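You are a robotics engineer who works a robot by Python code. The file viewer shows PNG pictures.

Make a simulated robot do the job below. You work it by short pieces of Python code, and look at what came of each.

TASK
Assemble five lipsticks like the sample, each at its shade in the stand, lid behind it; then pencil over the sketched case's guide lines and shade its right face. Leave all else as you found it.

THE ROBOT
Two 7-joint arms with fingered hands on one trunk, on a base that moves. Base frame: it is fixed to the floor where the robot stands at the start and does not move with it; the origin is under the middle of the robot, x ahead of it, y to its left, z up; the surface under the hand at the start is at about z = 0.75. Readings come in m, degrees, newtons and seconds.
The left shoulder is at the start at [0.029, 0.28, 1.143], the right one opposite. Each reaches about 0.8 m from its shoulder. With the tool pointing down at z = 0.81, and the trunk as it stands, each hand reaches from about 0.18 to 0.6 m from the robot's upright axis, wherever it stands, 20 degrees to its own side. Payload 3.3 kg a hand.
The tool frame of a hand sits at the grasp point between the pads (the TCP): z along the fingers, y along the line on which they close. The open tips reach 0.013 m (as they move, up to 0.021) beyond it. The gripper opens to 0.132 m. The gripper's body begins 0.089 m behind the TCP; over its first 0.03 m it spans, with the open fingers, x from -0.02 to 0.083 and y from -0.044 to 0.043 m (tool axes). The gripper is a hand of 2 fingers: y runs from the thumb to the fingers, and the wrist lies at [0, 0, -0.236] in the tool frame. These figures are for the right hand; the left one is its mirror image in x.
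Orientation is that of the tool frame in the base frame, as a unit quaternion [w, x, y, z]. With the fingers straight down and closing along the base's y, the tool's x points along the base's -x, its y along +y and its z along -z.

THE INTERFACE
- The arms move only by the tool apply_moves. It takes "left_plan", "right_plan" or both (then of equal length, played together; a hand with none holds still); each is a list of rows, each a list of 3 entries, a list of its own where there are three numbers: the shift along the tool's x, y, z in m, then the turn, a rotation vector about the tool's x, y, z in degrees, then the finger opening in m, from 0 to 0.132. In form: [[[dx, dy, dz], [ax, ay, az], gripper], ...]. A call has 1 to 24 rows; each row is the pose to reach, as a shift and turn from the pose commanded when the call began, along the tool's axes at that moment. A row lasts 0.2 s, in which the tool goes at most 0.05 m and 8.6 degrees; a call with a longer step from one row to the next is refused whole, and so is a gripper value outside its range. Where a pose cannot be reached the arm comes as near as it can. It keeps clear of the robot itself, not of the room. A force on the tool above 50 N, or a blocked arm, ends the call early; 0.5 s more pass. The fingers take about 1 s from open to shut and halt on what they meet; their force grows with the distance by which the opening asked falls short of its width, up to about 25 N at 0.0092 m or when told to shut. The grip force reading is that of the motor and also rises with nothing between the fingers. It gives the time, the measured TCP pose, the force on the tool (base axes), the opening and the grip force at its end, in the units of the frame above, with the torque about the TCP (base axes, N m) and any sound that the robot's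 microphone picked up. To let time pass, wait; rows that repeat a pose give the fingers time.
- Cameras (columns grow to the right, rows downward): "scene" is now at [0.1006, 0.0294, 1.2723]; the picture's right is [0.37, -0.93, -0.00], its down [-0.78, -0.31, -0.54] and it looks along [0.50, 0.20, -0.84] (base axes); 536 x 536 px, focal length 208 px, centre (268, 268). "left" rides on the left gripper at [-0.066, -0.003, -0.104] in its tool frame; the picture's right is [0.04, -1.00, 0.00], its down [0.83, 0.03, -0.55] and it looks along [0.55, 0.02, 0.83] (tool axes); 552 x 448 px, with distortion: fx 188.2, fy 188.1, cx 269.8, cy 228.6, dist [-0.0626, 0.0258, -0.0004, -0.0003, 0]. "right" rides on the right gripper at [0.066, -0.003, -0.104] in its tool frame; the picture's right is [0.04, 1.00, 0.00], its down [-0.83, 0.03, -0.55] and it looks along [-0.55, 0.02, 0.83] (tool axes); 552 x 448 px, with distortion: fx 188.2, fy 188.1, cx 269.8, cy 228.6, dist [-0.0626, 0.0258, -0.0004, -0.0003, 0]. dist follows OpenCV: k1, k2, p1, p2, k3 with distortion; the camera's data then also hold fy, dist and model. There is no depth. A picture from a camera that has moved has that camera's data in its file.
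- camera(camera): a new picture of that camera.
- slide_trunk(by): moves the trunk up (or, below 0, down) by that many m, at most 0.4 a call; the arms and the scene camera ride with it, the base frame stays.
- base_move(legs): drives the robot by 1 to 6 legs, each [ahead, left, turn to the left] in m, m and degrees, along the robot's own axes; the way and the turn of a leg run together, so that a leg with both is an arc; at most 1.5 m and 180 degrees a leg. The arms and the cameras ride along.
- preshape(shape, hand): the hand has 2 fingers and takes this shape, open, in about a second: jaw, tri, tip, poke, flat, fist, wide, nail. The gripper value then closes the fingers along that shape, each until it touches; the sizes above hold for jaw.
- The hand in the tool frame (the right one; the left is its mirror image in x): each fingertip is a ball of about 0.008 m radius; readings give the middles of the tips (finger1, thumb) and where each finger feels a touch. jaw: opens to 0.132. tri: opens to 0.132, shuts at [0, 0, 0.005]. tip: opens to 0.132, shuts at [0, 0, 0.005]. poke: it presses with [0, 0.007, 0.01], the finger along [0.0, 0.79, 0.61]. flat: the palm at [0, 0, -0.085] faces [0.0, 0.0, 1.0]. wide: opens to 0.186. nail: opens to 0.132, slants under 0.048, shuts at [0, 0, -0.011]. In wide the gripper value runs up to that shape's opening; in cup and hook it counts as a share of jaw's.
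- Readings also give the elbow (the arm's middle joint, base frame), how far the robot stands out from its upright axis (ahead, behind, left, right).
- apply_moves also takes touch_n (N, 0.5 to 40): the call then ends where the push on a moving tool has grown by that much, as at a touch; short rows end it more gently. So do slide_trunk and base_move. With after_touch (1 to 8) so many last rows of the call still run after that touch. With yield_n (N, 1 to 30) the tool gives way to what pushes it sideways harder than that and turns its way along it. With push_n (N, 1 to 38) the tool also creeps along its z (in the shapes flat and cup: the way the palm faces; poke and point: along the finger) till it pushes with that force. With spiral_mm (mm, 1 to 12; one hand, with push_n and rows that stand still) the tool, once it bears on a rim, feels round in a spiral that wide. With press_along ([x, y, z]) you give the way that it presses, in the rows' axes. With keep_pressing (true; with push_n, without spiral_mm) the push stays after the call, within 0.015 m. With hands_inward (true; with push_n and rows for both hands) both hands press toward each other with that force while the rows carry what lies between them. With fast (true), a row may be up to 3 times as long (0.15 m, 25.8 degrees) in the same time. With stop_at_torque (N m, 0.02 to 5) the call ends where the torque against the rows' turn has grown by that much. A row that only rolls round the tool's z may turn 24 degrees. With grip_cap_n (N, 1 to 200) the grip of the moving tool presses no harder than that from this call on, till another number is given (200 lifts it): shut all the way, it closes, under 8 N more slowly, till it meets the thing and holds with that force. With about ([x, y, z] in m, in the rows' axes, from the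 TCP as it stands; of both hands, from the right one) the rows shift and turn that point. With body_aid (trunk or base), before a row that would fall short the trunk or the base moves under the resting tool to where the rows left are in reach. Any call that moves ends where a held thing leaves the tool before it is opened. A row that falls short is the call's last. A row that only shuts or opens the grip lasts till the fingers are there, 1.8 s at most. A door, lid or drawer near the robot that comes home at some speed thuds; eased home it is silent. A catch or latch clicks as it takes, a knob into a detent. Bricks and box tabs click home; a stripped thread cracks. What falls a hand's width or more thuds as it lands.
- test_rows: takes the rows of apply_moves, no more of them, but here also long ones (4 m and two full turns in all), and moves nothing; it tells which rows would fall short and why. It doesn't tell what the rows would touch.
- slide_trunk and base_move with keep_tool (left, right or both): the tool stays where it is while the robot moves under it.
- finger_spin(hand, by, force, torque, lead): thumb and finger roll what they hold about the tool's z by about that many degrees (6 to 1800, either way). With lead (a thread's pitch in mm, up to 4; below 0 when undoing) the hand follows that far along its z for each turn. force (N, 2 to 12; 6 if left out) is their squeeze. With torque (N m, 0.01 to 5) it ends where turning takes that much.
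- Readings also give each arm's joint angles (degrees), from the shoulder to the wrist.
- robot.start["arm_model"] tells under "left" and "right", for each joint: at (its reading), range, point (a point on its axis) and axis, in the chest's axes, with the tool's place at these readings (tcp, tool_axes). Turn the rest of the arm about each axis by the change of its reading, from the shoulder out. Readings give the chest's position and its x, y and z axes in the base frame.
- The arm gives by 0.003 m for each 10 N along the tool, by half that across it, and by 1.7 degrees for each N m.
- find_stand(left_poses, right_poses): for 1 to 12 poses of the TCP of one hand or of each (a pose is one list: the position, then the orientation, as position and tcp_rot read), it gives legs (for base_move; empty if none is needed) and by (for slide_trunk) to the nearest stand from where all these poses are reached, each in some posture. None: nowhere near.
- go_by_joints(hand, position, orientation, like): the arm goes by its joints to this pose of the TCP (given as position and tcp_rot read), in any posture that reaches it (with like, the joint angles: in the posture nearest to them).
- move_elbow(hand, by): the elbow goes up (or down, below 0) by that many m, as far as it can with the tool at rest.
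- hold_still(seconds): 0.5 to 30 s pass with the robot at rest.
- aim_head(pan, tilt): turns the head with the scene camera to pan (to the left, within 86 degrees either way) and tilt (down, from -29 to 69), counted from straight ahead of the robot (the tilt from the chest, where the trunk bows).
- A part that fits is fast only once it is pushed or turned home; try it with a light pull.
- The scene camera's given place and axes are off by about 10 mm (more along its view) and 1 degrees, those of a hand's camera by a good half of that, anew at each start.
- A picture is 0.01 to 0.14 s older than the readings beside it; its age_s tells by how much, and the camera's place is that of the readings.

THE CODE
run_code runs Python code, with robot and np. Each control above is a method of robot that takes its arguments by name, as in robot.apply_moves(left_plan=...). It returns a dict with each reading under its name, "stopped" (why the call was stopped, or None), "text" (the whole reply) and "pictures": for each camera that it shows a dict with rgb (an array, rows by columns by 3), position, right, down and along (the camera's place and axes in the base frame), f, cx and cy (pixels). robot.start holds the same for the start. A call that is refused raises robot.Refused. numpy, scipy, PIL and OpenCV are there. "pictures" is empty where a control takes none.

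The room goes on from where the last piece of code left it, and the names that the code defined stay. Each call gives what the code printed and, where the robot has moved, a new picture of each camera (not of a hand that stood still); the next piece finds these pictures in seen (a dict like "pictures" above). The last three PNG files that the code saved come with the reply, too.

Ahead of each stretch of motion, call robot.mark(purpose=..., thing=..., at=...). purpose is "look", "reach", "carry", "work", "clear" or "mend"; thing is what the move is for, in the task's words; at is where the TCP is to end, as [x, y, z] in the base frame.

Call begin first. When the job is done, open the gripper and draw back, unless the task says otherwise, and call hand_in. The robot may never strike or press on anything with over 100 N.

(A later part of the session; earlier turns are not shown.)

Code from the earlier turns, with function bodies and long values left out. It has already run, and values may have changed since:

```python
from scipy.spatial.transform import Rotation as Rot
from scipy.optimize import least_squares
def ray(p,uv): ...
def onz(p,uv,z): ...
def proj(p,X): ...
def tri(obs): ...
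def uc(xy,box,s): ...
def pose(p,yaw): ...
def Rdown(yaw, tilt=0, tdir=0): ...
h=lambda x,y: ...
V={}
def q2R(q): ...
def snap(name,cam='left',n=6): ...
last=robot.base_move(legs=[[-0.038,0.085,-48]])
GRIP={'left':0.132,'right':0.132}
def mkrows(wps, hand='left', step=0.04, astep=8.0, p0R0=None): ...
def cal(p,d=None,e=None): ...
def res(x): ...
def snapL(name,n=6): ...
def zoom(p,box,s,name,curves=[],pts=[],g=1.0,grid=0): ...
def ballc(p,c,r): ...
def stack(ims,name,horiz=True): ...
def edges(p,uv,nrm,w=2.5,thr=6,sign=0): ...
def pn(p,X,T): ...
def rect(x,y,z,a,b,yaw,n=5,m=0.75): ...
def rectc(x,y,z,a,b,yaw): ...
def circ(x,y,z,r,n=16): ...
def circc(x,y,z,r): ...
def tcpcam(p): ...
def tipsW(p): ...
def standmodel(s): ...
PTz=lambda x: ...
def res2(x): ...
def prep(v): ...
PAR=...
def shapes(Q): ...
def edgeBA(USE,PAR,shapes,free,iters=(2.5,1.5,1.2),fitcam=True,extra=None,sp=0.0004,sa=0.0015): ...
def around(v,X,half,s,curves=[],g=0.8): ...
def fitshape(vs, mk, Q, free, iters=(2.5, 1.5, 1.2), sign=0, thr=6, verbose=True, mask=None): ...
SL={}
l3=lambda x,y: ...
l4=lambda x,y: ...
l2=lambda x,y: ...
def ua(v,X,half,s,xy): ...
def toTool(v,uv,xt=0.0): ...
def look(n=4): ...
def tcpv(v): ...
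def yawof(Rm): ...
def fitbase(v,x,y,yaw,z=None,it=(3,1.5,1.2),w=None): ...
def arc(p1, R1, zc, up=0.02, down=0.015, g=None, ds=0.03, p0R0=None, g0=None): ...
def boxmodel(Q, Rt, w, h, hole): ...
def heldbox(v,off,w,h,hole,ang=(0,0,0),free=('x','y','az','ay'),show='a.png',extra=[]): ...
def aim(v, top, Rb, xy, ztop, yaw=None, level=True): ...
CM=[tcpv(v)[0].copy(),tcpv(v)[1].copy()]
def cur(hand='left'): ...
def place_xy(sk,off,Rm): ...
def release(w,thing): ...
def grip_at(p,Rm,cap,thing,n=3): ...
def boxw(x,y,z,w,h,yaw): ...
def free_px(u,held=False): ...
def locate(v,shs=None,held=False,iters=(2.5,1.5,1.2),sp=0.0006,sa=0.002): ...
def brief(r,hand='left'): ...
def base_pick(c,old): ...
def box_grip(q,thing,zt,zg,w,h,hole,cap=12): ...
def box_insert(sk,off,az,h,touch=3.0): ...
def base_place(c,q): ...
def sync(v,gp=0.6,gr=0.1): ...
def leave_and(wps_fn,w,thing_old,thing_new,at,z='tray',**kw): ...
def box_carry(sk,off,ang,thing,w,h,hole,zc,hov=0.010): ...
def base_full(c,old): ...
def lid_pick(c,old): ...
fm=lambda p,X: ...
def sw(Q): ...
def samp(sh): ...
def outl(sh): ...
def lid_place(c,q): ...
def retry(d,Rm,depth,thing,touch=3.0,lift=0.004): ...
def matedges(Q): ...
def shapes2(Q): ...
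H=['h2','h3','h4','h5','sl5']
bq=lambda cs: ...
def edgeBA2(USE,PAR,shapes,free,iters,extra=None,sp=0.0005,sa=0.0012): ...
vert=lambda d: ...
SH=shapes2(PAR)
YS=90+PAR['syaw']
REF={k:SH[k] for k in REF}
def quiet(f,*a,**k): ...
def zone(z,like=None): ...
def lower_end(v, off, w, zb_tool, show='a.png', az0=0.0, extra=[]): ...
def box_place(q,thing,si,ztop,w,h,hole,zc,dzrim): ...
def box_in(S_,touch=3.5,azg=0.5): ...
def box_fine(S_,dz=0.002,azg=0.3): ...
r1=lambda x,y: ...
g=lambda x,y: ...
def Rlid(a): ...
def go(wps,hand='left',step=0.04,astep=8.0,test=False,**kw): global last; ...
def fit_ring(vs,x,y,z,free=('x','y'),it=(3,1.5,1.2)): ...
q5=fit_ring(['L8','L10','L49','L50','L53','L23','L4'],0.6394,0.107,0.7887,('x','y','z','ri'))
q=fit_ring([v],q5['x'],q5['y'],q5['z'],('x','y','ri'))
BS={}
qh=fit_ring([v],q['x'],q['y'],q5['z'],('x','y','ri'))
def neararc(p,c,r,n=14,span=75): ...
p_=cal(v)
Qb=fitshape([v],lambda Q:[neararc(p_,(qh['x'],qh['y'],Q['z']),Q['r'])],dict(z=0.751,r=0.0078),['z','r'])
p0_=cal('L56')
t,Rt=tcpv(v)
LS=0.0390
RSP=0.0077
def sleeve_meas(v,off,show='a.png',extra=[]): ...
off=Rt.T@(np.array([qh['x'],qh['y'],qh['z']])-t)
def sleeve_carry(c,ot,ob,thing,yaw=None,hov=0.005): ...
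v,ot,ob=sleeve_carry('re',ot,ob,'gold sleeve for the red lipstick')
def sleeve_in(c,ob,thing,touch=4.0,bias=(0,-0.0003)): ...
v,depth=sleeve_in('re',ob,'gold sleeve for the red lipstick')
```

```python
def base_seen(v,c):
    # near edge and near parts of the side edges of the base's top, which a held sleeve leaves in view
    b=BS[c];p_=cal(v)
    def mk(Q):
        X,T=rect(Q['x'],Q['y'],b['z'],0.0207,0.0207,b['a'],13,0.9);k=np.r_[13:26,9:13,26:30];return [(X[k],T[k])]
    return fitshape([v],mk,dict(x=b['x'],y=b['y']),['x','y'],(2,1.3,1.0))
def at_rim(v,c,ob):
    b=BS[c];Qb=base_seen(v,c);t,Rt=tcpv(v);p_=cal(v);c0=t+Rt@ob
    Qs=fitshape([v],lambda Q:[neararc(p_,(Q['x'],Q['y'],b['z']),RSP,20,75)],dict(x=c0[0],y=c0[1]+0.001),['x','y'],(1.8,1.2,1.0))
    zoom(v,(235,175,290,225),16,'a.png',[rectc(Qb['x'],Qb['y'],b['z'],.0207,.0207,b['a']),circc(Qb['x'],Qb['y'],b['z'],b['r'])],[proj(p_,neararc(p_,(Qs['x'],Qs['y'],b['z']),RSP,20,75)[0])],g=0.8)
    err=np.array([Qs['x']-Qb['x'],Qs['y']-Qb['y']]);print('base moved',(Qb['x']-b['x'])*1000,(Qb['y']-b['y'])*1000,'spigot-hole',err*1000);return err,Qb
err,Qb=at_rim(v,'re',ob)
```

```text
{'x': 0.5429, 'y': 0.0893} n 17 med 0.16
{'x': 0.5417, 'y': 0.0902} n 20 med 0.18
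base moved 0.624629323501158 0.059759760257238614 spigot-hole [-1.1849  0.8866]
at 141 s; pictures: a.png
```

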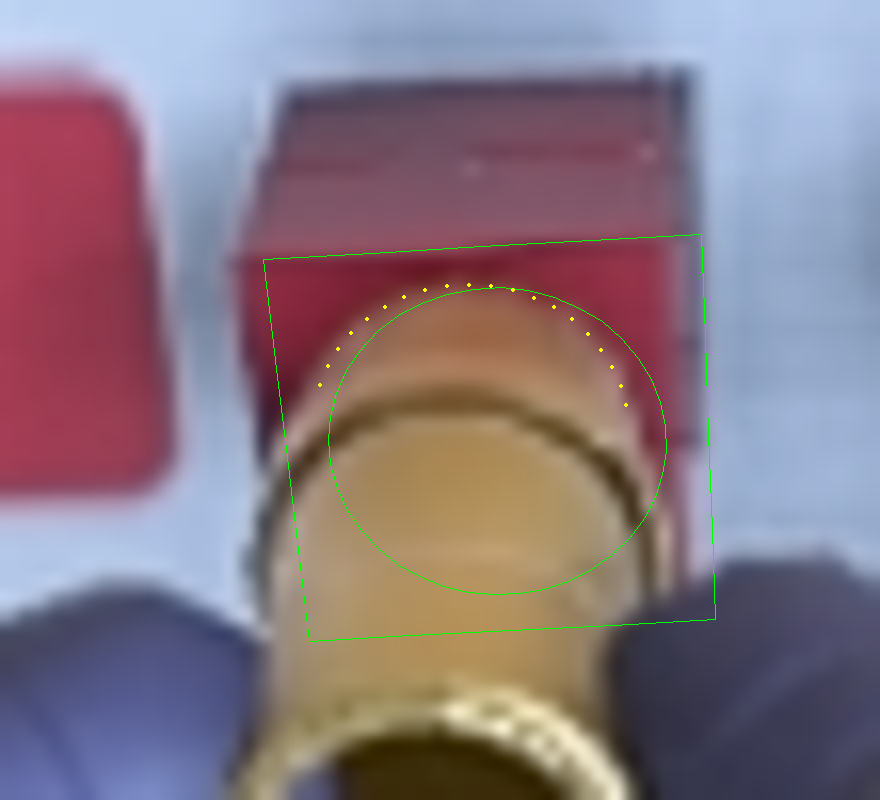

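```python
b=BS['re'];v=retry([0.0006,-0.0007],CM[1],0.0135,'gold sleeve for the red lipstick',touch=7,lift=0.003)
t,Rt=tcpv(v);print('depth %.1f'%((b['z']-(t+Rt@ob)[2])*1000))
zoom(v,(225,165,300,250),11,'c.png',[circc(b['x'],b['y'],b['z'],b['r'])],g=0.85);
```

```text
t 142.8 p [0.5433, 0.0884, 0.8184] yaw 85.4 F [-1.0, -0.2, -0.4] w 0.0142 gf 17.7 STOP stopped in row 6 (left hand): the force on the tool changed by as much as w [[-0.0005, 0.0065, 0.0053], [0.0006, -0.0077, 0.0039]]
    >> heard: snap
  L60 e [-0.2 -0.3  0.3 -0.5  1.8  0.6] n 221 / 252 tcp [0.5423 0.0876 0.8188] yaw 85.32
  off from commanded [ 0.82 -0.37  0.45] [-0.06  0.16  0.02]
depth 10.2
at 143 s; pictures: scene, left, c.png
```

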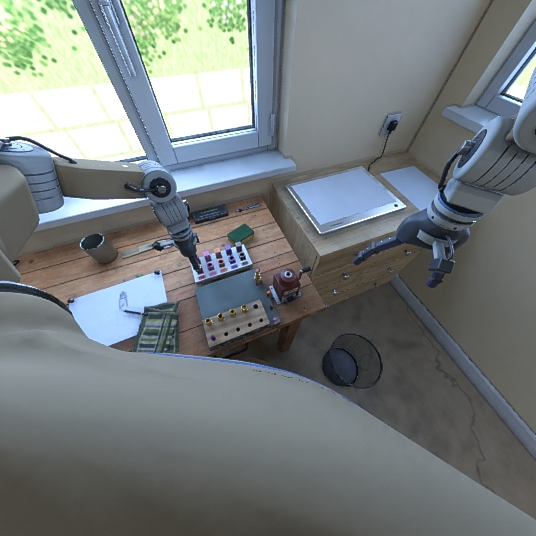

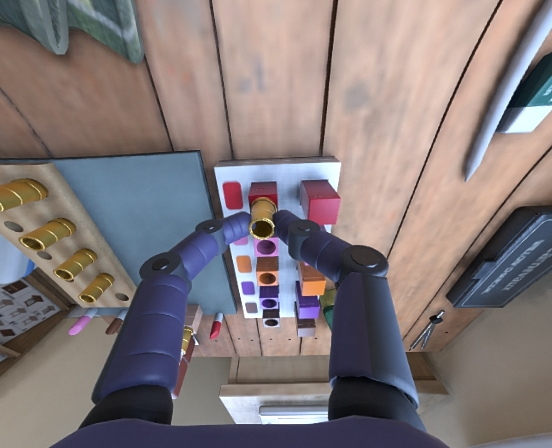

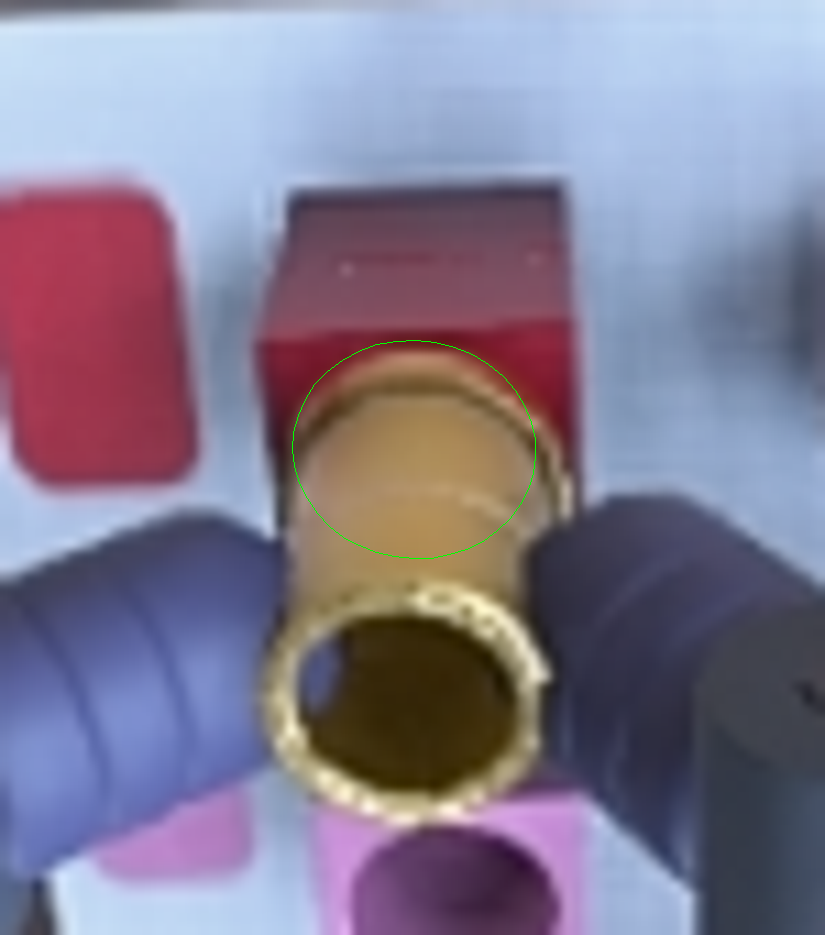

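```python
p=CM[0].copy();robot.mark(purpose='work',thing='gold sleeve for the red lipstick',at=(p-[0,0,0.004]).tolist())
go([(p-[0,0,0.009],None,None,5)],touch_n=8)
v=look();locate(v,[x for k,x in REF.items() if k not in('Bre','Cre')],held=True);sync(v,0.5)
t,Rt=tcpv(v);print('depth %.1f'%((b['z']-(t+Rt@ob)[2])*1000),'top',(t+Rt@ot)[2])
zoom(v,(225,165,300,250),11,'c.png',[rectc(b['x'],b['y'],b['z'],.0207,.0207,b['a'])],g=0.85);
```

```text
t 144.3 p [0.5414, 0.0875, 0.8144] yaw 85.4 F [-0.3, -0.3, 3.2] w 0.0143 gf 18.3 STOP stopped in row 5 (left hand): the force on the tool changed by as much as w [[0.0005, 0.0066, 0.0052], [0.0001, -0.008, 0.0041]]
  L61 e [ 1.2 -0.3  0.2  0.8 -0.3  0.9] n 222 / 255 tcp [0.5414 0.0871 0.8149] yaw 85.31
  off from commanded [-0.7  -0.57  0.54] [-0.13  0.11  0.02]
depth 14.1 top 0.8172567264472402
at 144 s; pictures: scene, left, c.png
```

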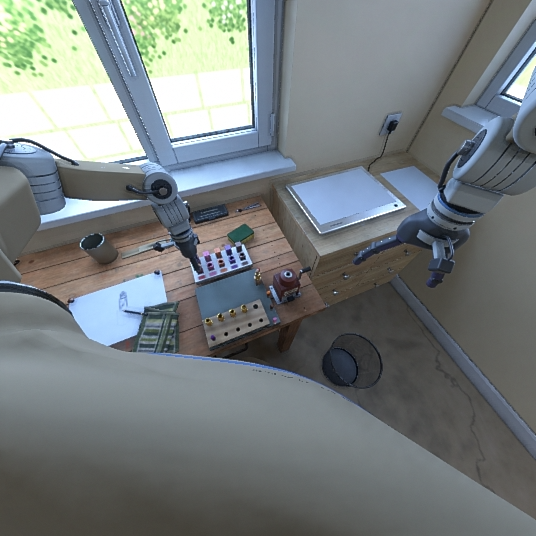

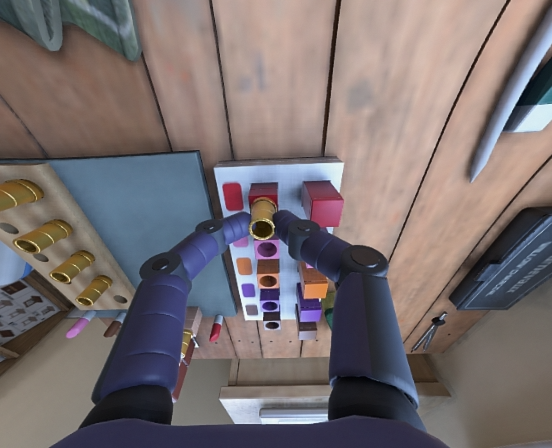

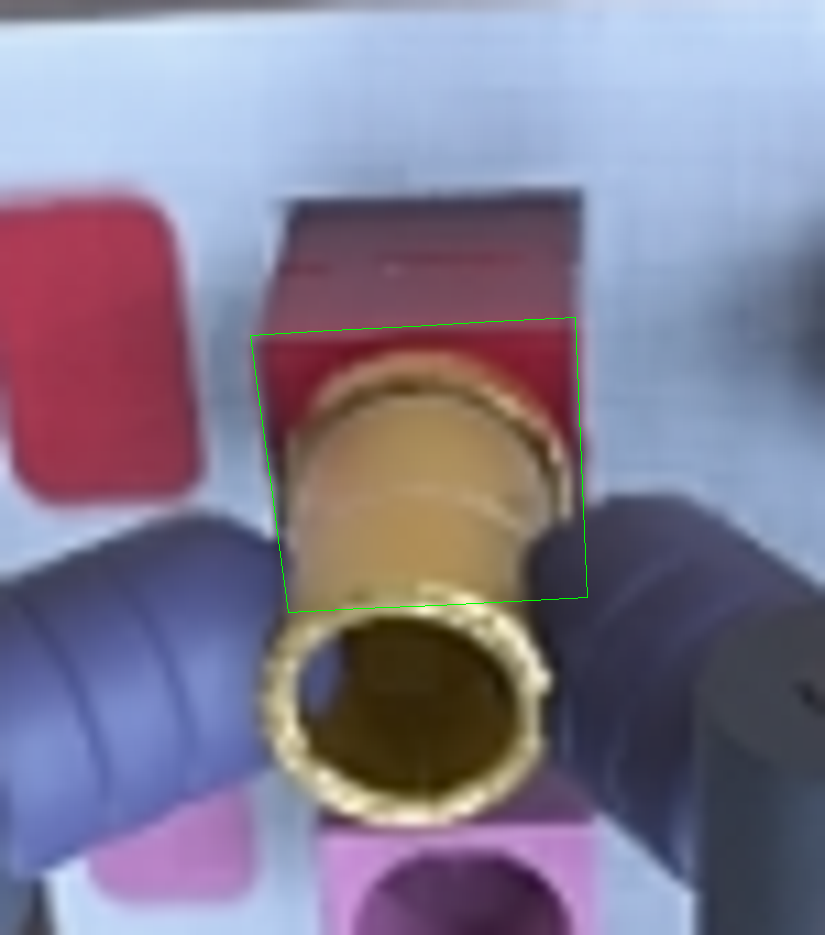

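```python
REF.pop('Bre');REF.pop('Cre');REF['mat']=SH['mat']
for vv in ['L5','L17','L21','L25','L6']: pass
SLV={i:fit_ring(['L4','L5','L17','L21','L25'] if i<3 else ['L4','L17','L21','L11','L29'],SL[i]['x']-0.0005,SL[i]['y']-0.0005,0.7968,('x','y','z'),(2,1.3,1.0)) for i in (1,2,3,4)}
def sleeve_pick(i,old,thing,wopen=0.025):
    s_=SLV[i];zt=0.7968;tgt=np.array([s_['x'],s_['y'],zt-0.002]);Rm=Rdown(YS)
    leave_and(lambda:arc(tgt+[0,0,0.036],Rm,0.845,up=0.006,down=0.01)+[(tgt+[0,0,0.024],Rm,None,3)],wopen,old,thing,tgt)
    v=look();locate(v);sync(v,0.5)
    q=fit_ring([v],s_['x'],s_['y'],zt,('x','y'));q['moved']=np.hypot(q['x']-s_['x'],q['y']-s_['y']);print('moved',q['moved'])
    zoom(v,(120,110,400,300),3.5,'b.png',[circc(q['x'],q['y'],zt,0.0063)]);return q
def sleeve_grip(q,thing):
    grip_at([q['x'],q['y'],q['z']-0.002],CM[1],18,thing,n=4)
    assert 0.010<last['left_gripper_width']<0.018 and not last['stopped']
    v=look();locate(v,held=True);sync(v,0.7);t,Rt=tcpv(v)
    off=np.array([0,0,t[2]-q['z']-0.0015])+np.r_[(Rt.T@(np.array([q['x'],q['y'],q['z']])-t))[0]*0.5,-0.0003,0]
    return sleeve_meas(v,off,None)
def sleeve_carry(c,ot,ob,thing,hov=0.005):
    b=BS[c];Rm=Rdown(YS);o=(ot+2*ob)/3;pp=place_xy((b['x'],b['y']-0.0003),o,Rm);zh=b['z']+ob[2]-0.001+hov
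    robot.mark(purpose='carry',thing=thing,at=[pp[0],pp[1],b['z']+ob[2]-0.0135])
    go(arc(pp+[0,0,zh+0.011],Rm,0.848,up=0.012,down=0.01)+[(pp+[0,0,zh],Rm,None,4)])
    v=look();locate(v,[x for k,x in REF.items() if k not in('B'+c,'C'+c)],held=True);sync(v,0.55)
    ot,ob=sleeve_meas(v,ot,extra=[circc(b['x'],b['y'],b['z'],b['r'])]);t,Rt=tcpv(v)
    print('bottom err',(((t+Rt@ob)[:2]-[b['x'],b['y']])*1000).round(2));return v,ot,ob
th='gold sleeve for the pink lipstick'
q=sleeve_pick(1,'gold sleeve for the red lipstick',th)
if q['moved']<0.0015:
    ot,ob=sleeve_grip(q,th);v,ot,ob=sleeve_carry('pi',ot,ob,th)
```

```text
{'x': 0.3466, 'y': 0.1192, 'z': 0.7979} n 71 med 0.16
{'x': 0.3432, 'y': 0.0814, 'z': 0.7974} n 91 med 0.19
{'x': 0.3401, 'y': 0.0435, 'z': 0.7976} n 117 med 0.18
{'x': 0.3371, 'y': 0.0057, 'z': 0.7976} n 93 med 0.19
t 145.7 p [0.5424, 0.0873, 0.8143] yaw 85.4 F [-0.7, 0.0, -0.3] w 0.0236 gf 0.1  
t 148.4 p [0.346, 0.1201, 0.8161] yaw 85.4 F [0.5, 0.1, 0.2] w 0.0236 gf 0.0  
  L62 e [ 0.4  0.   0.2 -0.6 -0.3  1.3] n 249 / 292 tcp [0.3459 0.1199 0.8171] yaw 85.39
  off from commanded [-0.69  0.74 -1.75] [0.08 0.05 0.1 ]
{'x': 0.3459, 'y': 0.1186} n 23 med 0.23
moved 0.0009433122657751587
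t 150.9 p [0.3462, 0.121, 0.795] yaw 85.5 F [-0.4, 2.0, 1.5] w 0.0114 gf 14.7  [[0.0023, 0.0061, 0.0048], [0.0031, -0.0058, 0.0041]]
  L63 e [-0.1 -0.7 -0.4  1.4  1.2 -1.1] n 258 / 293 tcp [0.3463 0.12   0.7946] yaw 85.33
  off from commanded [ 0.39  1.4  -0.2 ] [-0.04  0.12  0.04]
{'x': 0.346, 'y': 0.1164} n 17 med 0.21
top in tool [ 4.62  0.09 -3.69] bottom [ 3.56 -0.12 35.3 ]
t 151.9 p [0.3466, 0.1199, 0.8232] yaw 85.4 F [0.1, 0.5, 0.1] w 0.0 gf 16.2 STOP stopped in row 3 (left hand): the held thing left the tool; the commanded p 
  L64 e [-0.2  0.4 -0.2 -0.5 -0.6  1.1] n 162 / 251 tcp [0.3464 0.119  0.8233] yaw 85.30
  off from commanded [ 0.29 -0.51  0.14] [-0.04  0.14  0.  ]
{'x': 0.3433, 'y': 0.1143} n 6 med 0.29
top in tool [ 5.86  1.98 -3.69] bottom [ 4.99  2.59 35.31]
bottom err [-196.04   64.8 ]
at 152 s; pictures: scene, left, b.png, a.png
```

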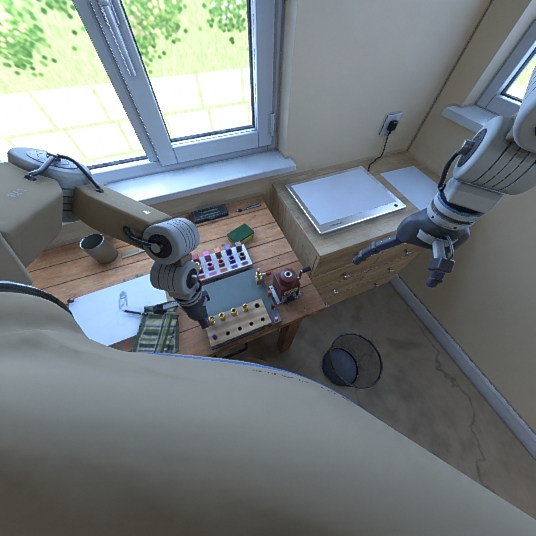

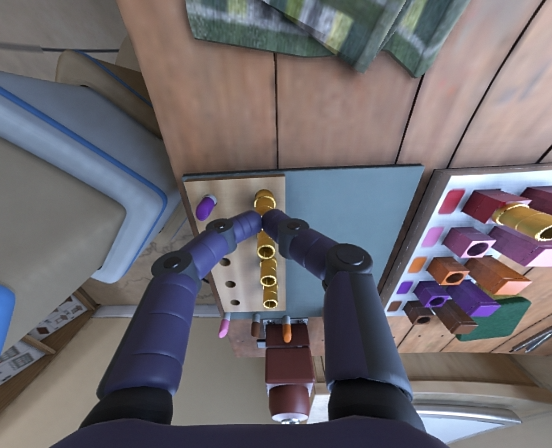

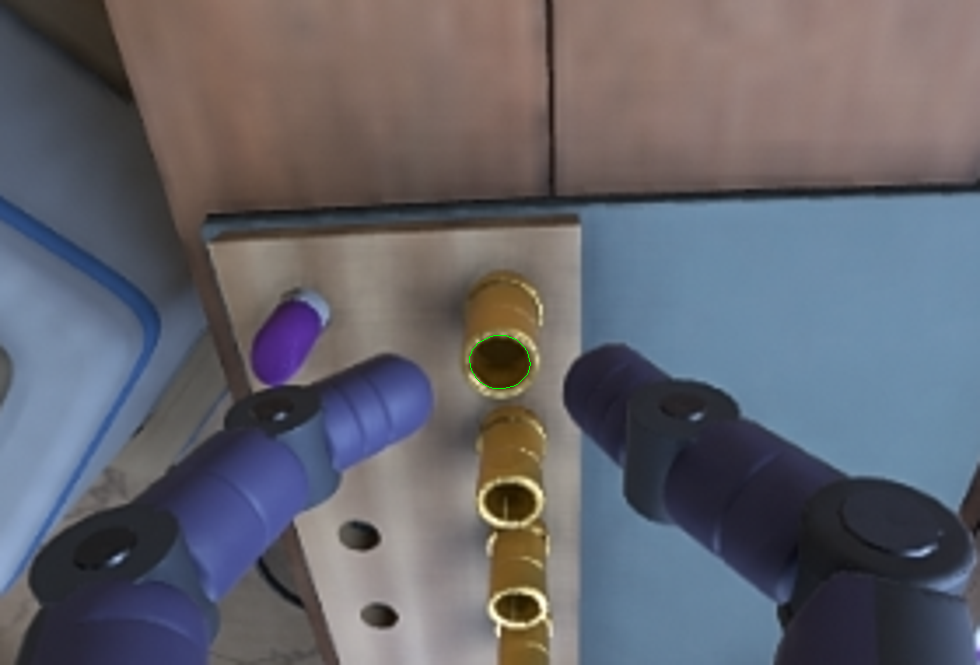

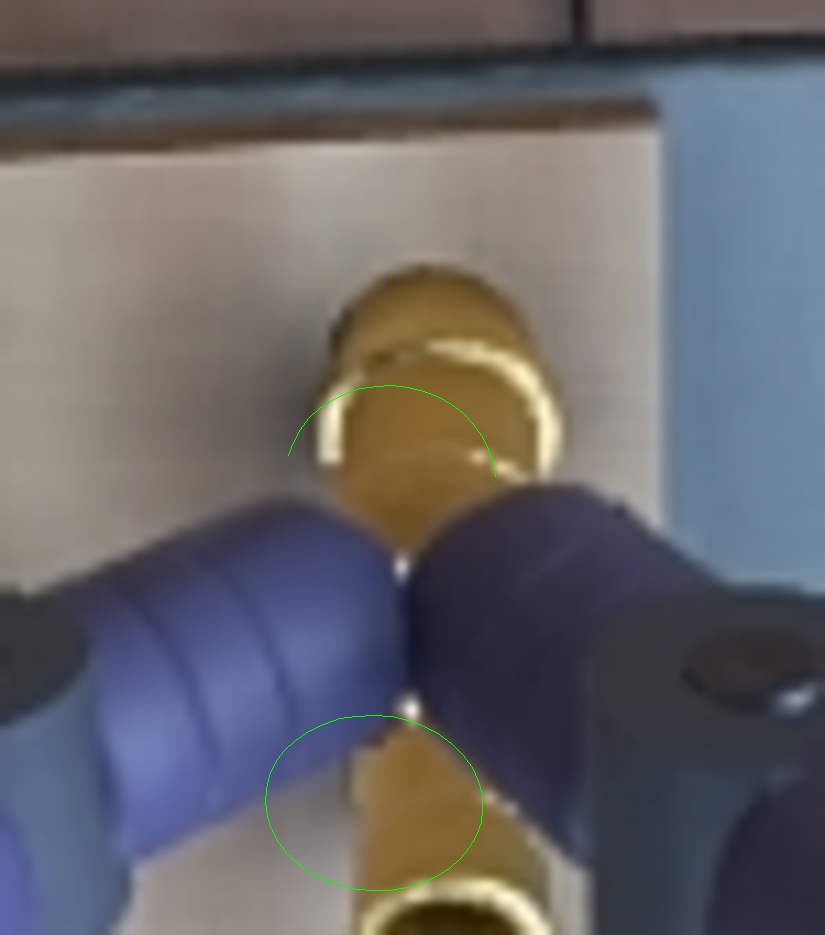

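```python
print(last['left_fingertips'])
def toToolZ(v,uv,zt):
    p=cal(v);t,Rt=tcpv(v);o=Rt.T@(p['position']-t);d=ray(p,uv)@Rt
    return o+d*((zt-o[2])/d[:,2])[:,None]
print(toToolZ('L64',[uc((405,637),(225,165),11)],0.005)*1000)
snap('S7','scene',8);snap('R7','right',6)
p=cal('L64');t,Rt=tcpv('L64')
stack([zoom('L63',(225,165,300,260),7,None,g=0.8),zoom('L64',(225,165,300,260),7,None,[ballc(p,t+Rt@c,0.008) for c in V['L64']['tips']],g=0.8)],'a.png')
stack([zoom(V['S7'],(190,295,240,345),10,None),zoom(V['R7'],(482,0,552,70),7,None,g=0.7)],'b.png');
```

```text
[[0.0005, 0.0072, 0.0047], [0.0, -0.0077, 0.0056]]
[[-0.1841  0.0893  5.    ]]
at 152 s; pictures: a.png, b.png
```

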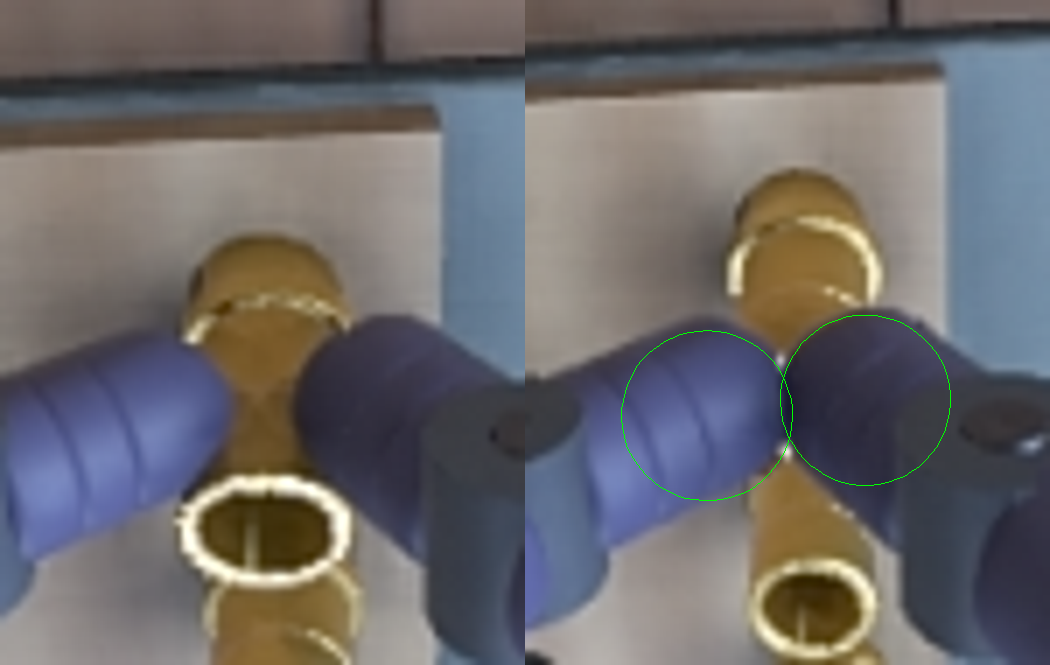

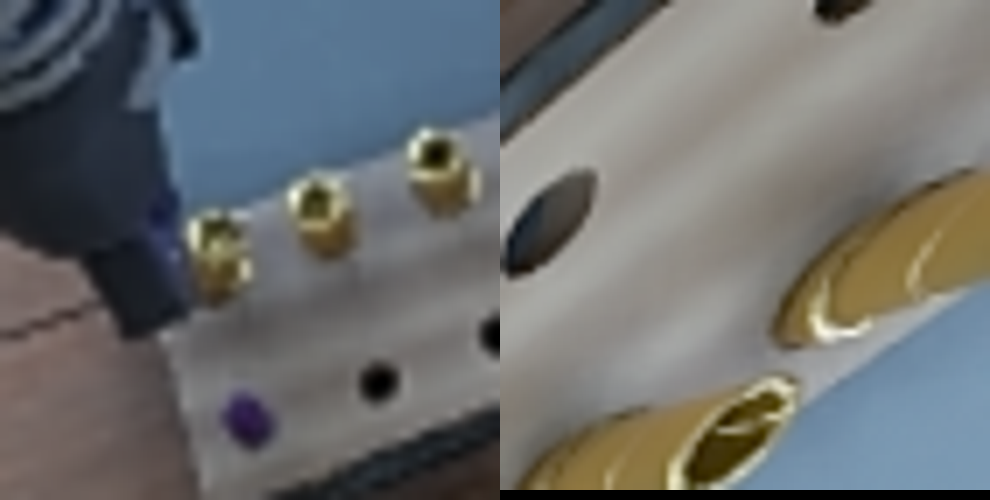

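```python
robot.mark(purpose='mend',thing='gold sleeve for the pink lipstick',at=CM[0].tolist());GRIP['left']=0.027
go([(None,None,0.027)])
v=look(8);locate(v)
zoom(v,(225,165,300,260),10,'a.png',g=0.8);
```

```text
t 152.9 p [0.3465, 0.1198, 0.8232] yaw 85.2 F [0.6, -0.6, -0.3] w 0.0261 gf 0.1  
  L65 e [-0.4  0.5  0.1 -0.2 -0.8  0.6] n 195 / 288 tcp [0.3461 0.1191 0.8236] yaw 85.28
at 153 s; pictures: scene, left, a.png
```

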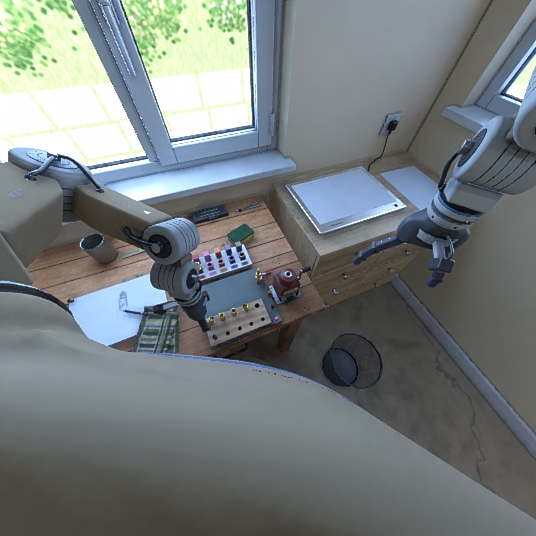

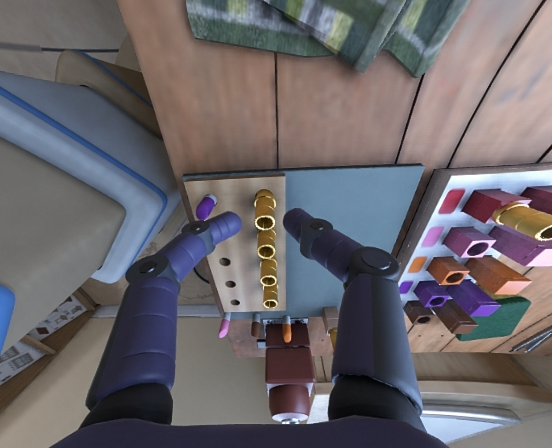

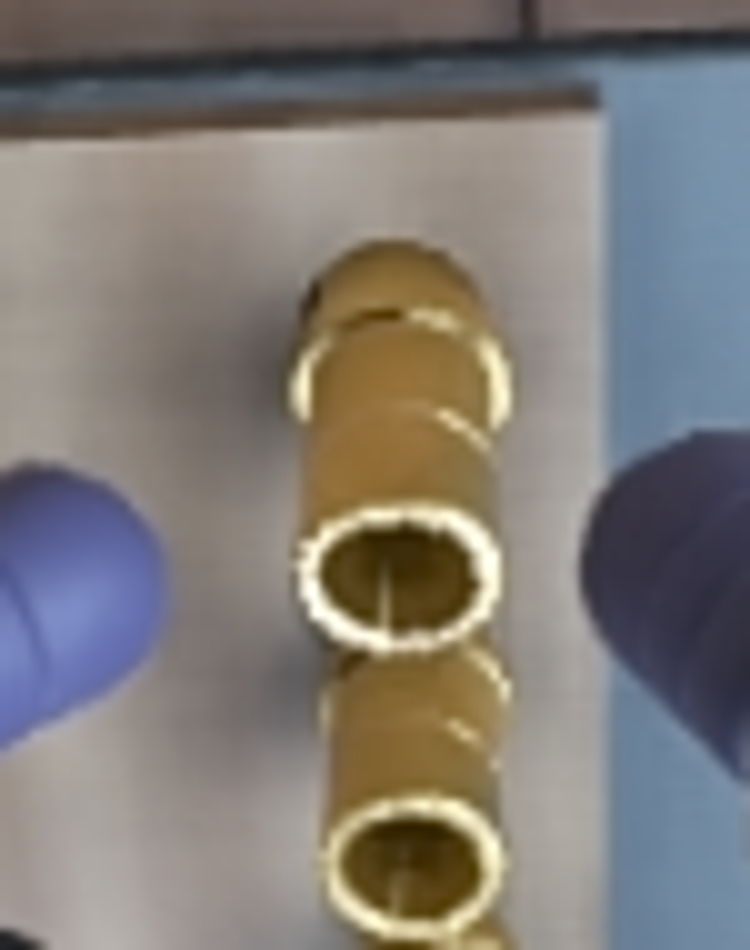

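```python
def ring3(Q,r,dz=0,n=24):
    Rb=Rot.from_rotvec(np.radians([Q['ax'],Q['ay'],0])).as_matrix();X,T=circ(0,0,dz,r,n)
    return X@Rb.T+[Q['x'],Q['y'],Q['z']],-T@Rb.T,Rb
def show3(v,Q):
    cv=[np.vstack([a,a[:1]]) for a in (ring3(Q,0.0063,0,40)[0],ring3(Q,0.0092,-0.0235,40)[0],ring3(Q,0.0077,-0.039,40)[0])]
    return zoom(v,(225,165,300,260),7,None,cv,g=0.8)
X,e=tri([(cal('L65'),uc((400,578),(225,165),10)),(cal('L63'),uc((266,531),(225,165),7))]);print(X,e)
res_=[]
for z0 in (0.799,0.802,0.805):
    X=onz(cal('L65'),uc((400,578),(225,165),10),z0)
    Q=fitshape(['L65'],lambda Q:[ring3(Q,0.0063)[:2]],dict(x=X[0],y=X[1],z=z0,ax=15,ay=0),['x','y','ax'],(2,1.3,1.0),sign=1)
    Rb=ring3(Q,1)[2];c=np.array([Q['x'],Q['y'],Q['z']]);print('axis at rack top',c-Rb[:,2]*(z0-0.7674)/Rb[2,2]);res_.append(Q)
stack([show3('L65',res_[1]),show3('L63',res_[1])],'a.png');
```

```text
[0.3415 0.0857 0.7633] [0.5, 0.5]
{'x': 0.3459, 'y': 0.1072, 'ax': 15.2025} n 24 med 0.17
axis at rack top [0.3459 0.1157 0.7674]
{'x': 0.3462, 'y': 0.109, 'ax': 16.8648} n 24 med 0.17
axis at rack top [0.3462 0.1195 0.7674]
{'x': 0.3466, 'y': 0.1108, 'ax': 18.5039} n 24 med 0.23
axis at rack top [0.3466 0.1234 0.7674]
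at 153 s; pictures: a.png
```

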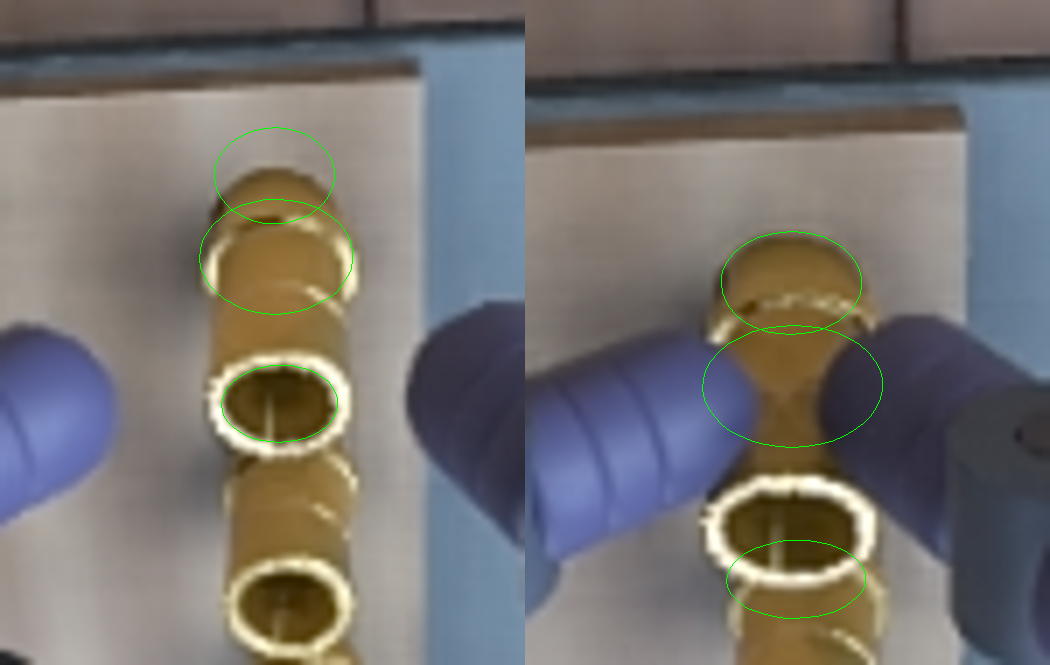

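```python
def depth_of(v,c,uv,r):
    p=cal(v);f=lambda d:proj(p,neararc(p,(c[0],c[1],c[2]-d[0]),r,3,1)[0][1])[0][1]-uv[1]
    return least_squares(lambda d:[f(d)],[0.02],x_scale=0.001).x[0]
c57=(0.6405,0.1052,0.7894)
print('dark line',depth_of('L57',c57,uc((460,362),(225,170),12),0.0086),'mid',depth_of('L57',c57,uc((460,471),(225,170),12),0.008),'ring outer',depth_of('L57',c57,uc((455,565),(225,170),12),0.0083))
c62=(0.3459,0.1191,0.7976)
dl=depth_of('L57',c57,uc((460,362),(225,170),12),0.0086);dm=depth_of('L57',c57,uc((460,471),(225,170),12),0.008)
p=cal('L65')
def near_pt(Q,r,d):
    Rb=ring3(Q,1)[2];return np.array([Q['x'],Q['y'],Q['z']])+Rb@np.array([0,r,-d])
for z0 in (0.799,0.8005,0.802,0.8035,0.805):
    X=onz(p,uc((400,578),(225,165),10),z0)
    s=least_squares(lambda a:[proj(p,near_pt(dict(x=X[0],y=X[1],z=z0,ax=a[0],ay=0),0.0086,dl))[0][1]-uc((400,313),(225,165),10)[1],proj(p,near_pt(dict(x=X[0],y=X[1],z=z0,ax=a[0],ay=0),0.008,dm))[0][1]-uc((400,404),(225,165),10)[1]],[12.])
    a=s.x[0];print(z0,X,'tilt %.1f'%a,s.fun,'y at rack top %.4f'%(X[1]+np.tan(np.radians(a))*(z0-0.7674)),'bottom z %.4f'%(z0-0.039*np.cos(np.radians(a))))
print('hole near rim',onz(p,uc((398,241),(225,165),10),0.7674),'expected hole y',PAR['sl5y']+4*0.0379)
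```

```text
dark line 0.02348477072657524 mid 0.010858369649139768 ring outer 0.00015503077233475985
0.799 [0.3459 0.1072 0.799 ] tilt 11.9 [-0.1799  0.6895] y at rack top 0.1139 bottom z 0.7608
0.8005 [0.3461 0.1081 0.8005] tilt 10.8 [-0.1571  0.5761] y at rack top 0.1145 bottom z 0.7622
0.802 [0.3462 0.1091 0.802 ] tilt 9.8 [-0.1318  0.4643] y at rack top 0.1150 bottom z 0.7636
0.8035 [0.3464 0.11   0.8035] tilt 8.7 [-0.1041  0.3539] y at rack top 0.1155 bottom z 0.7650
0.805 [0.3466 0.1109 0.805 ] tilt 7.7 [-0.0744  0.2447] y at rack top 0.1160 bottom z 0.7664
hole near rim [0.3471 0.1225 0.7674] expected hole y 0.11952313823473504
at 153 s; pictures: none, as the robot has not moved
```

```python
RS=[x for k,x in REF.items() if k not in H]
locate('L65',RS);locate('L62',RS)
cv=[outl(SH[k]) for k in H]+[circc(SLV[i]['x'],SLV[i]['y'],0.7976,0.0063) for i in (1,2,3,4)]+[rectc(PAR['mx'],PAR['my'],PAR['mz'],PAR['mu'],PAR['mw'],PAR['myaw'])]
stack([zoom('L62',(170,160,310,345),4.2,None,cv),zoom('L65',(170,160,310,345),4.2,None,cv)],'a.png');
```

```text
L65 e [-0.3  0.4  0.1 -0.5 -0.4  1.1] n 187 / 224 tcp [0.3461 0.119  0.8236] yaw 85.31
  L62 e [ 0.4 -0.1  0.2 -0.5 -0.3  1.6] n 198 / 228 tcp [0.3459 0.1198 0.817 ] yaw 85.40
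at 153 s; pictures: a.png
```

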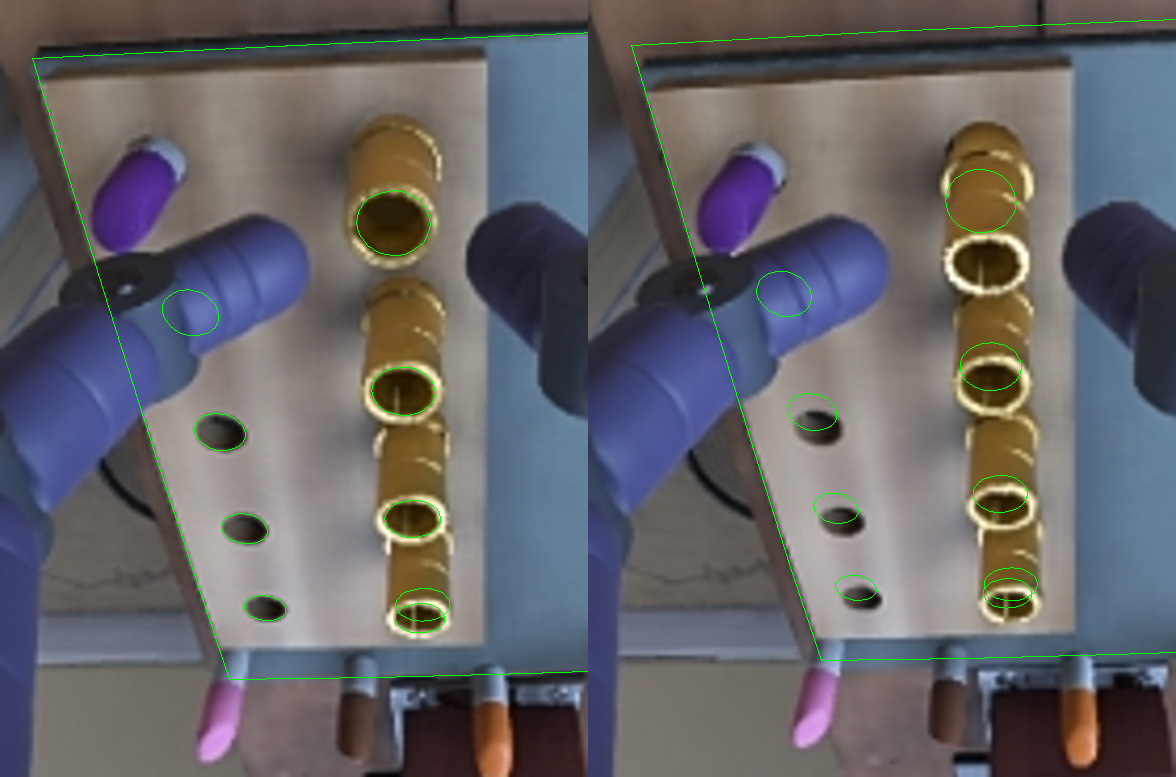

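```python
def moved(sh,Q):
    X,T=samp(sh);Rz=Rot.from_euler('z',Q['a'],degrees=True).as_matrix();c=np.array([0.37,0.02,0])
    return (X-c)@Rz.T+c+[Q['dx'],Q['dy'],0],T@Rz.T
def trayfit(v,Q0):
    rings=[('c',(SLV[i]['x'],SLV[i]['y'],0.7976,0.0063)) for i in SLEFT]
    return fitshape([v],lambda Q:[moved(x,Q) for x in [SH[k] for k in ['h3','h4','h5','mat']]+rings],Q0,['dx','dy','a'],(2.5,1.5,1.2),mask=lambda p,X:free_px(proj(p,X)))
SLEFT=[2,3,4]
TR=trayfit('L65',dict(dx=0.0005,dy=-0.0048,a=0.0))
for k in H+['mat']: REF[k]=moved(SH[k],TR)
def mv(xy,Q=None):
    Q=TR if Q is None else Q;Rz=Rot.from_euler('z',Q['a'],degrees=True).as_matrix()[:2,:2];c=np.array([0.37,0.02]);return Rz@(np.array(xy)-c)+c+[Q['dx'],Q['dy']]
h1=mv((PAR['sl5x']+4*0.0379*np.sin(np.radians(4.7)),PAR['sl5y']+4*0.0379*np.cos(np.radians(4.7))));print('hole 1',h1)
cv=[outl(REF[k]) for k in H]+[circc(*mv((SLV[i]['x'],SLV[i]['y'])),0.7976,0.0063) for i in (2,3,4)]+[circc(*h1,0.7674,0.0085)]
zoom('L65',(170,160,340,345),5.5,'a.png',cv);
```

```text
{'dx': 0.0001, 'dy': -0.0048, 'a': 0.5147} n 112 med 0.16
hole 1 [0.3449 0.114 ]
at 153 s; pictures: a.png
```

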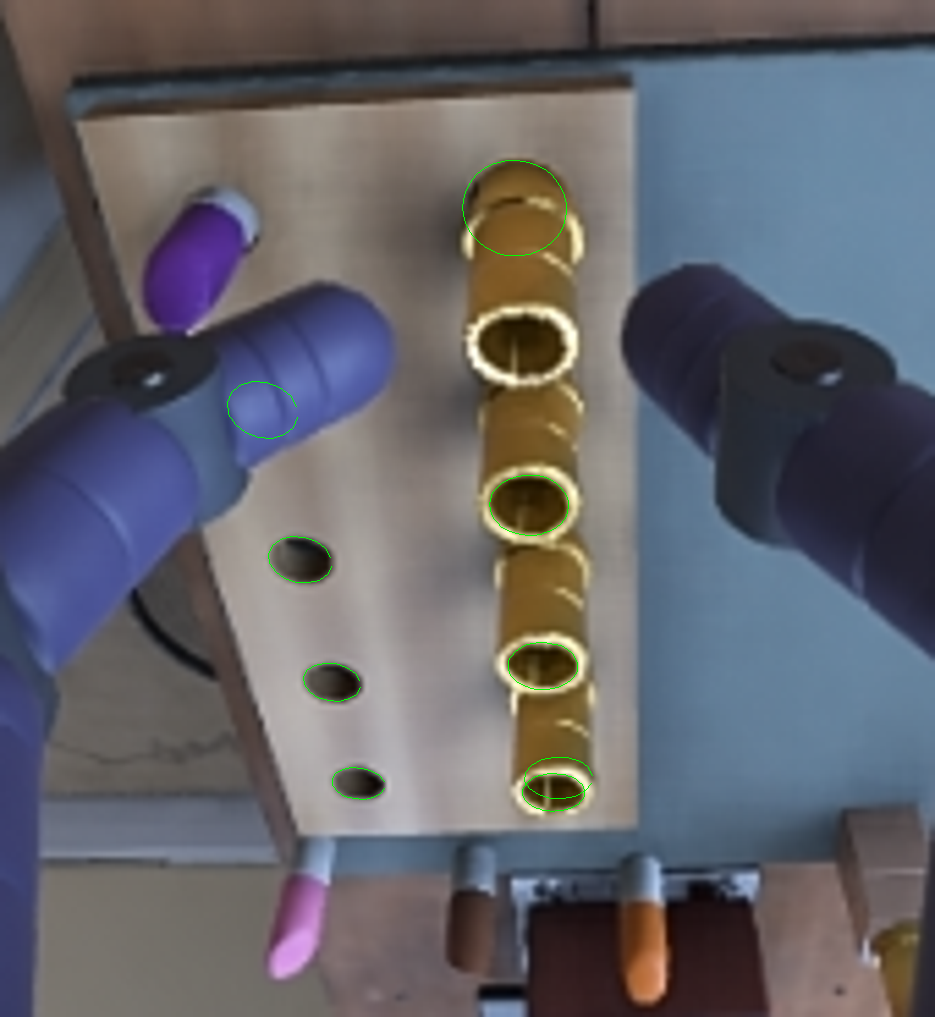

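```python
c=np.array([0.3461,0.1081,0.8005]);tl=11.0
Rs_=Rdown(YS,tl,YS);axu=-Rs_[:,2];print(axu)
th='gold sleeve for the pink lipstick'
robot.mark(purpose='mend',thing=th,at=(c-0.002*axu).tolist())
go([(c+0.018*axu,Rs_,None,2),(c+0.008*axu,Rs_,None,3)])
v=look(6);locate(v);sync(v,0.6)
X,e=tri([(cal('L65'),proj(cal('L65'),c)[0]),(cal(v),proj(cal(v),c)[0])])
Q=fitshape([v,'L65'],lambda Q:[ring3(Q,0.0063)[:2]],dict(x=c[0],y=c[1],z=c[2],ax=11,ay=0),['x','y','z','ax'],(3,1.5,1.0),sign=1)
stack([show3('L65',Q),show3(v,Q)],'a.png');
```

```text
[-0.0157 -0.1902  0.9816]
t 154.3 p [0.3464, 0.1042, 0.8079] yaw 85.4 F [-0.6, -1.6, 0.9] w 0.0265 gf 0.1  
  L66 e [-0.4  0.9  0.3  0.2 -0.3  1.7] n 279 / 307 tcp [0.3453 0.1058 0.8085] yaw 85.33
  off from commanded [-0.64 -0.74  0.18] [-0.26  0.08  0.06]
{'x': 0.3459, 'y': 0.1066, 'z': 0.7984, 'ax': 14.2832} n 48 med 0.15
at 154 s; pictures: scene, left, a.png
```

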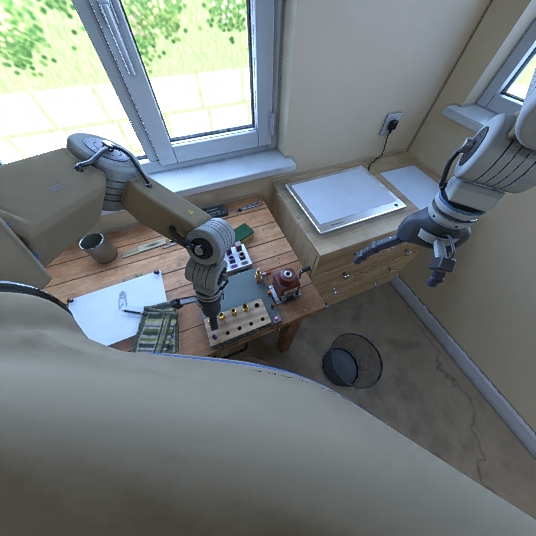

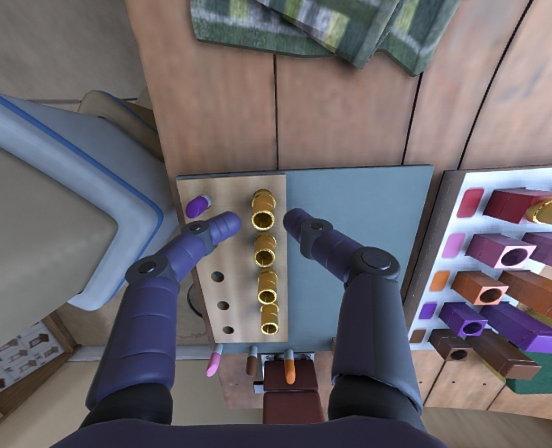

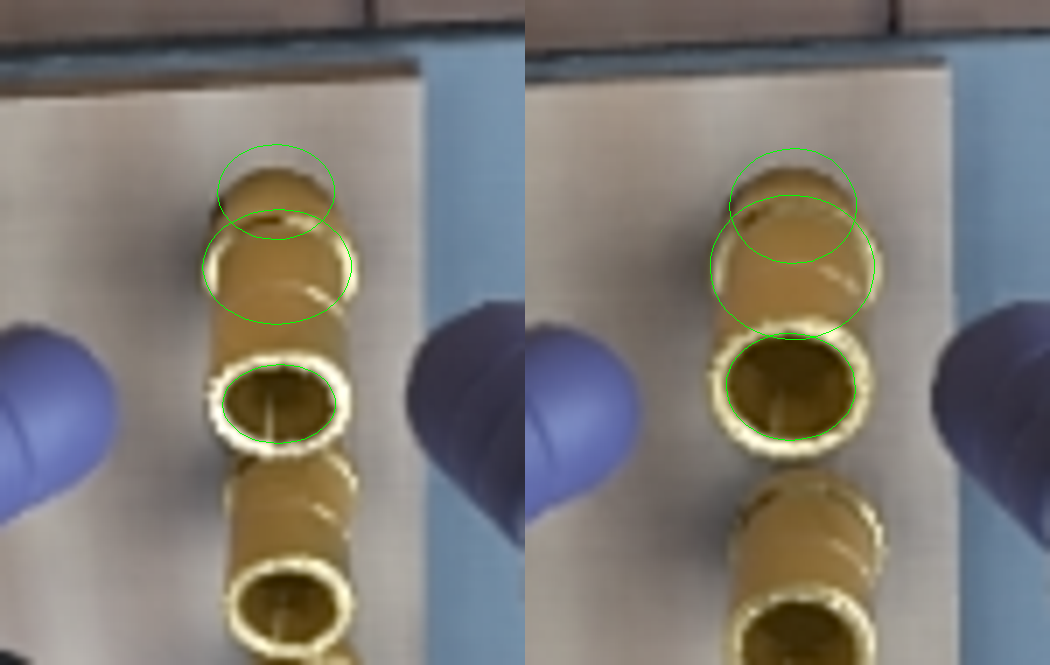

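```python
c=np.array([0.3459,0.1068,0.7986]);tl=12.8;Rs_=Rdown(YS,tl,YS);axu=-Rs_[:,2]
go([(c-0.002*axu,Rs_,None,3)])
v=look(4);locate(v);sync(v,0.7);t,Rt=tcpv(v)
Q=fitshape([v],lambda Q:[ring3(Q,0.0063)[:2]],dict(x=c[0],y=c[1],z=c[2],ax=tl,ay=0),['x','y'],(3,1.5,1.0),sign=1)
o=Rt.T@(np.array([Q['x'],Q['y'],Q['z']])-t);print('sleeve in tool',o*1000)
if abs(o[0])>0.0008: go([(CM[0]+Rt[:,0]*o[0],None,None,2)])
go([(None,None,0.0)],grip_cap_n=12)
v=look(4);locate(v,held=True);t,Rt=tcpv(v)
Q=fitshape([v],lambda Q:[ring3(Q,0.0063)[:2]],Q,['x','y'],(3,1.5,1.0),sign=1)
o=Rt.T@(np.array([Q['x'],Q['y'],Q['z']])-t);print('sleeve in tool',o*1000)
zoom(v,(225,165,300,260),10,'a.png',g=0.8);
```

```text
t 156.0 p [0.3466, 0.1078, 0.798] yaw 85.4 F [0.2, -0.4, 1.2] w 0.0265 gf 0.1  
  L67 e [ 0.4  0.3 -0.6  0.8 -1.1  2.1] n 274 / 298 tcp [0.3464 0.1076 0.796 ] yaw 85.40
  off from commanded [ 0.5  0.4 -0.6] [-0.16  0.09  0.14]
{'x': 0.3458, 'y': 0.1068} n 24 med 0.19
sleeve in tool [ 0.3394  0.5511 -2.689 ]
t 157.3 p [0.3474, 0.1095, 0.7954] yaw 85.4 F [1.1, 1.5, 0.1] w 0.012 gf 4.7  [[0.0021, 0.009, 0.0052], [0.0017, -0.0075, 0.0049]]
  L68 e [-0.3 -0.4  0.3 -1.6  1.1  0.9] n 277 / 299 tcp [0.3465 0.1085 0.7958] yaw 85.37
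{'x': 0.3453, 'y': 0.1059} n 24 med 0.21
sleeve in tool [ 1.9496  0.9622 -3.3007]
at 157 s; pictures: scene, left, a.png
```

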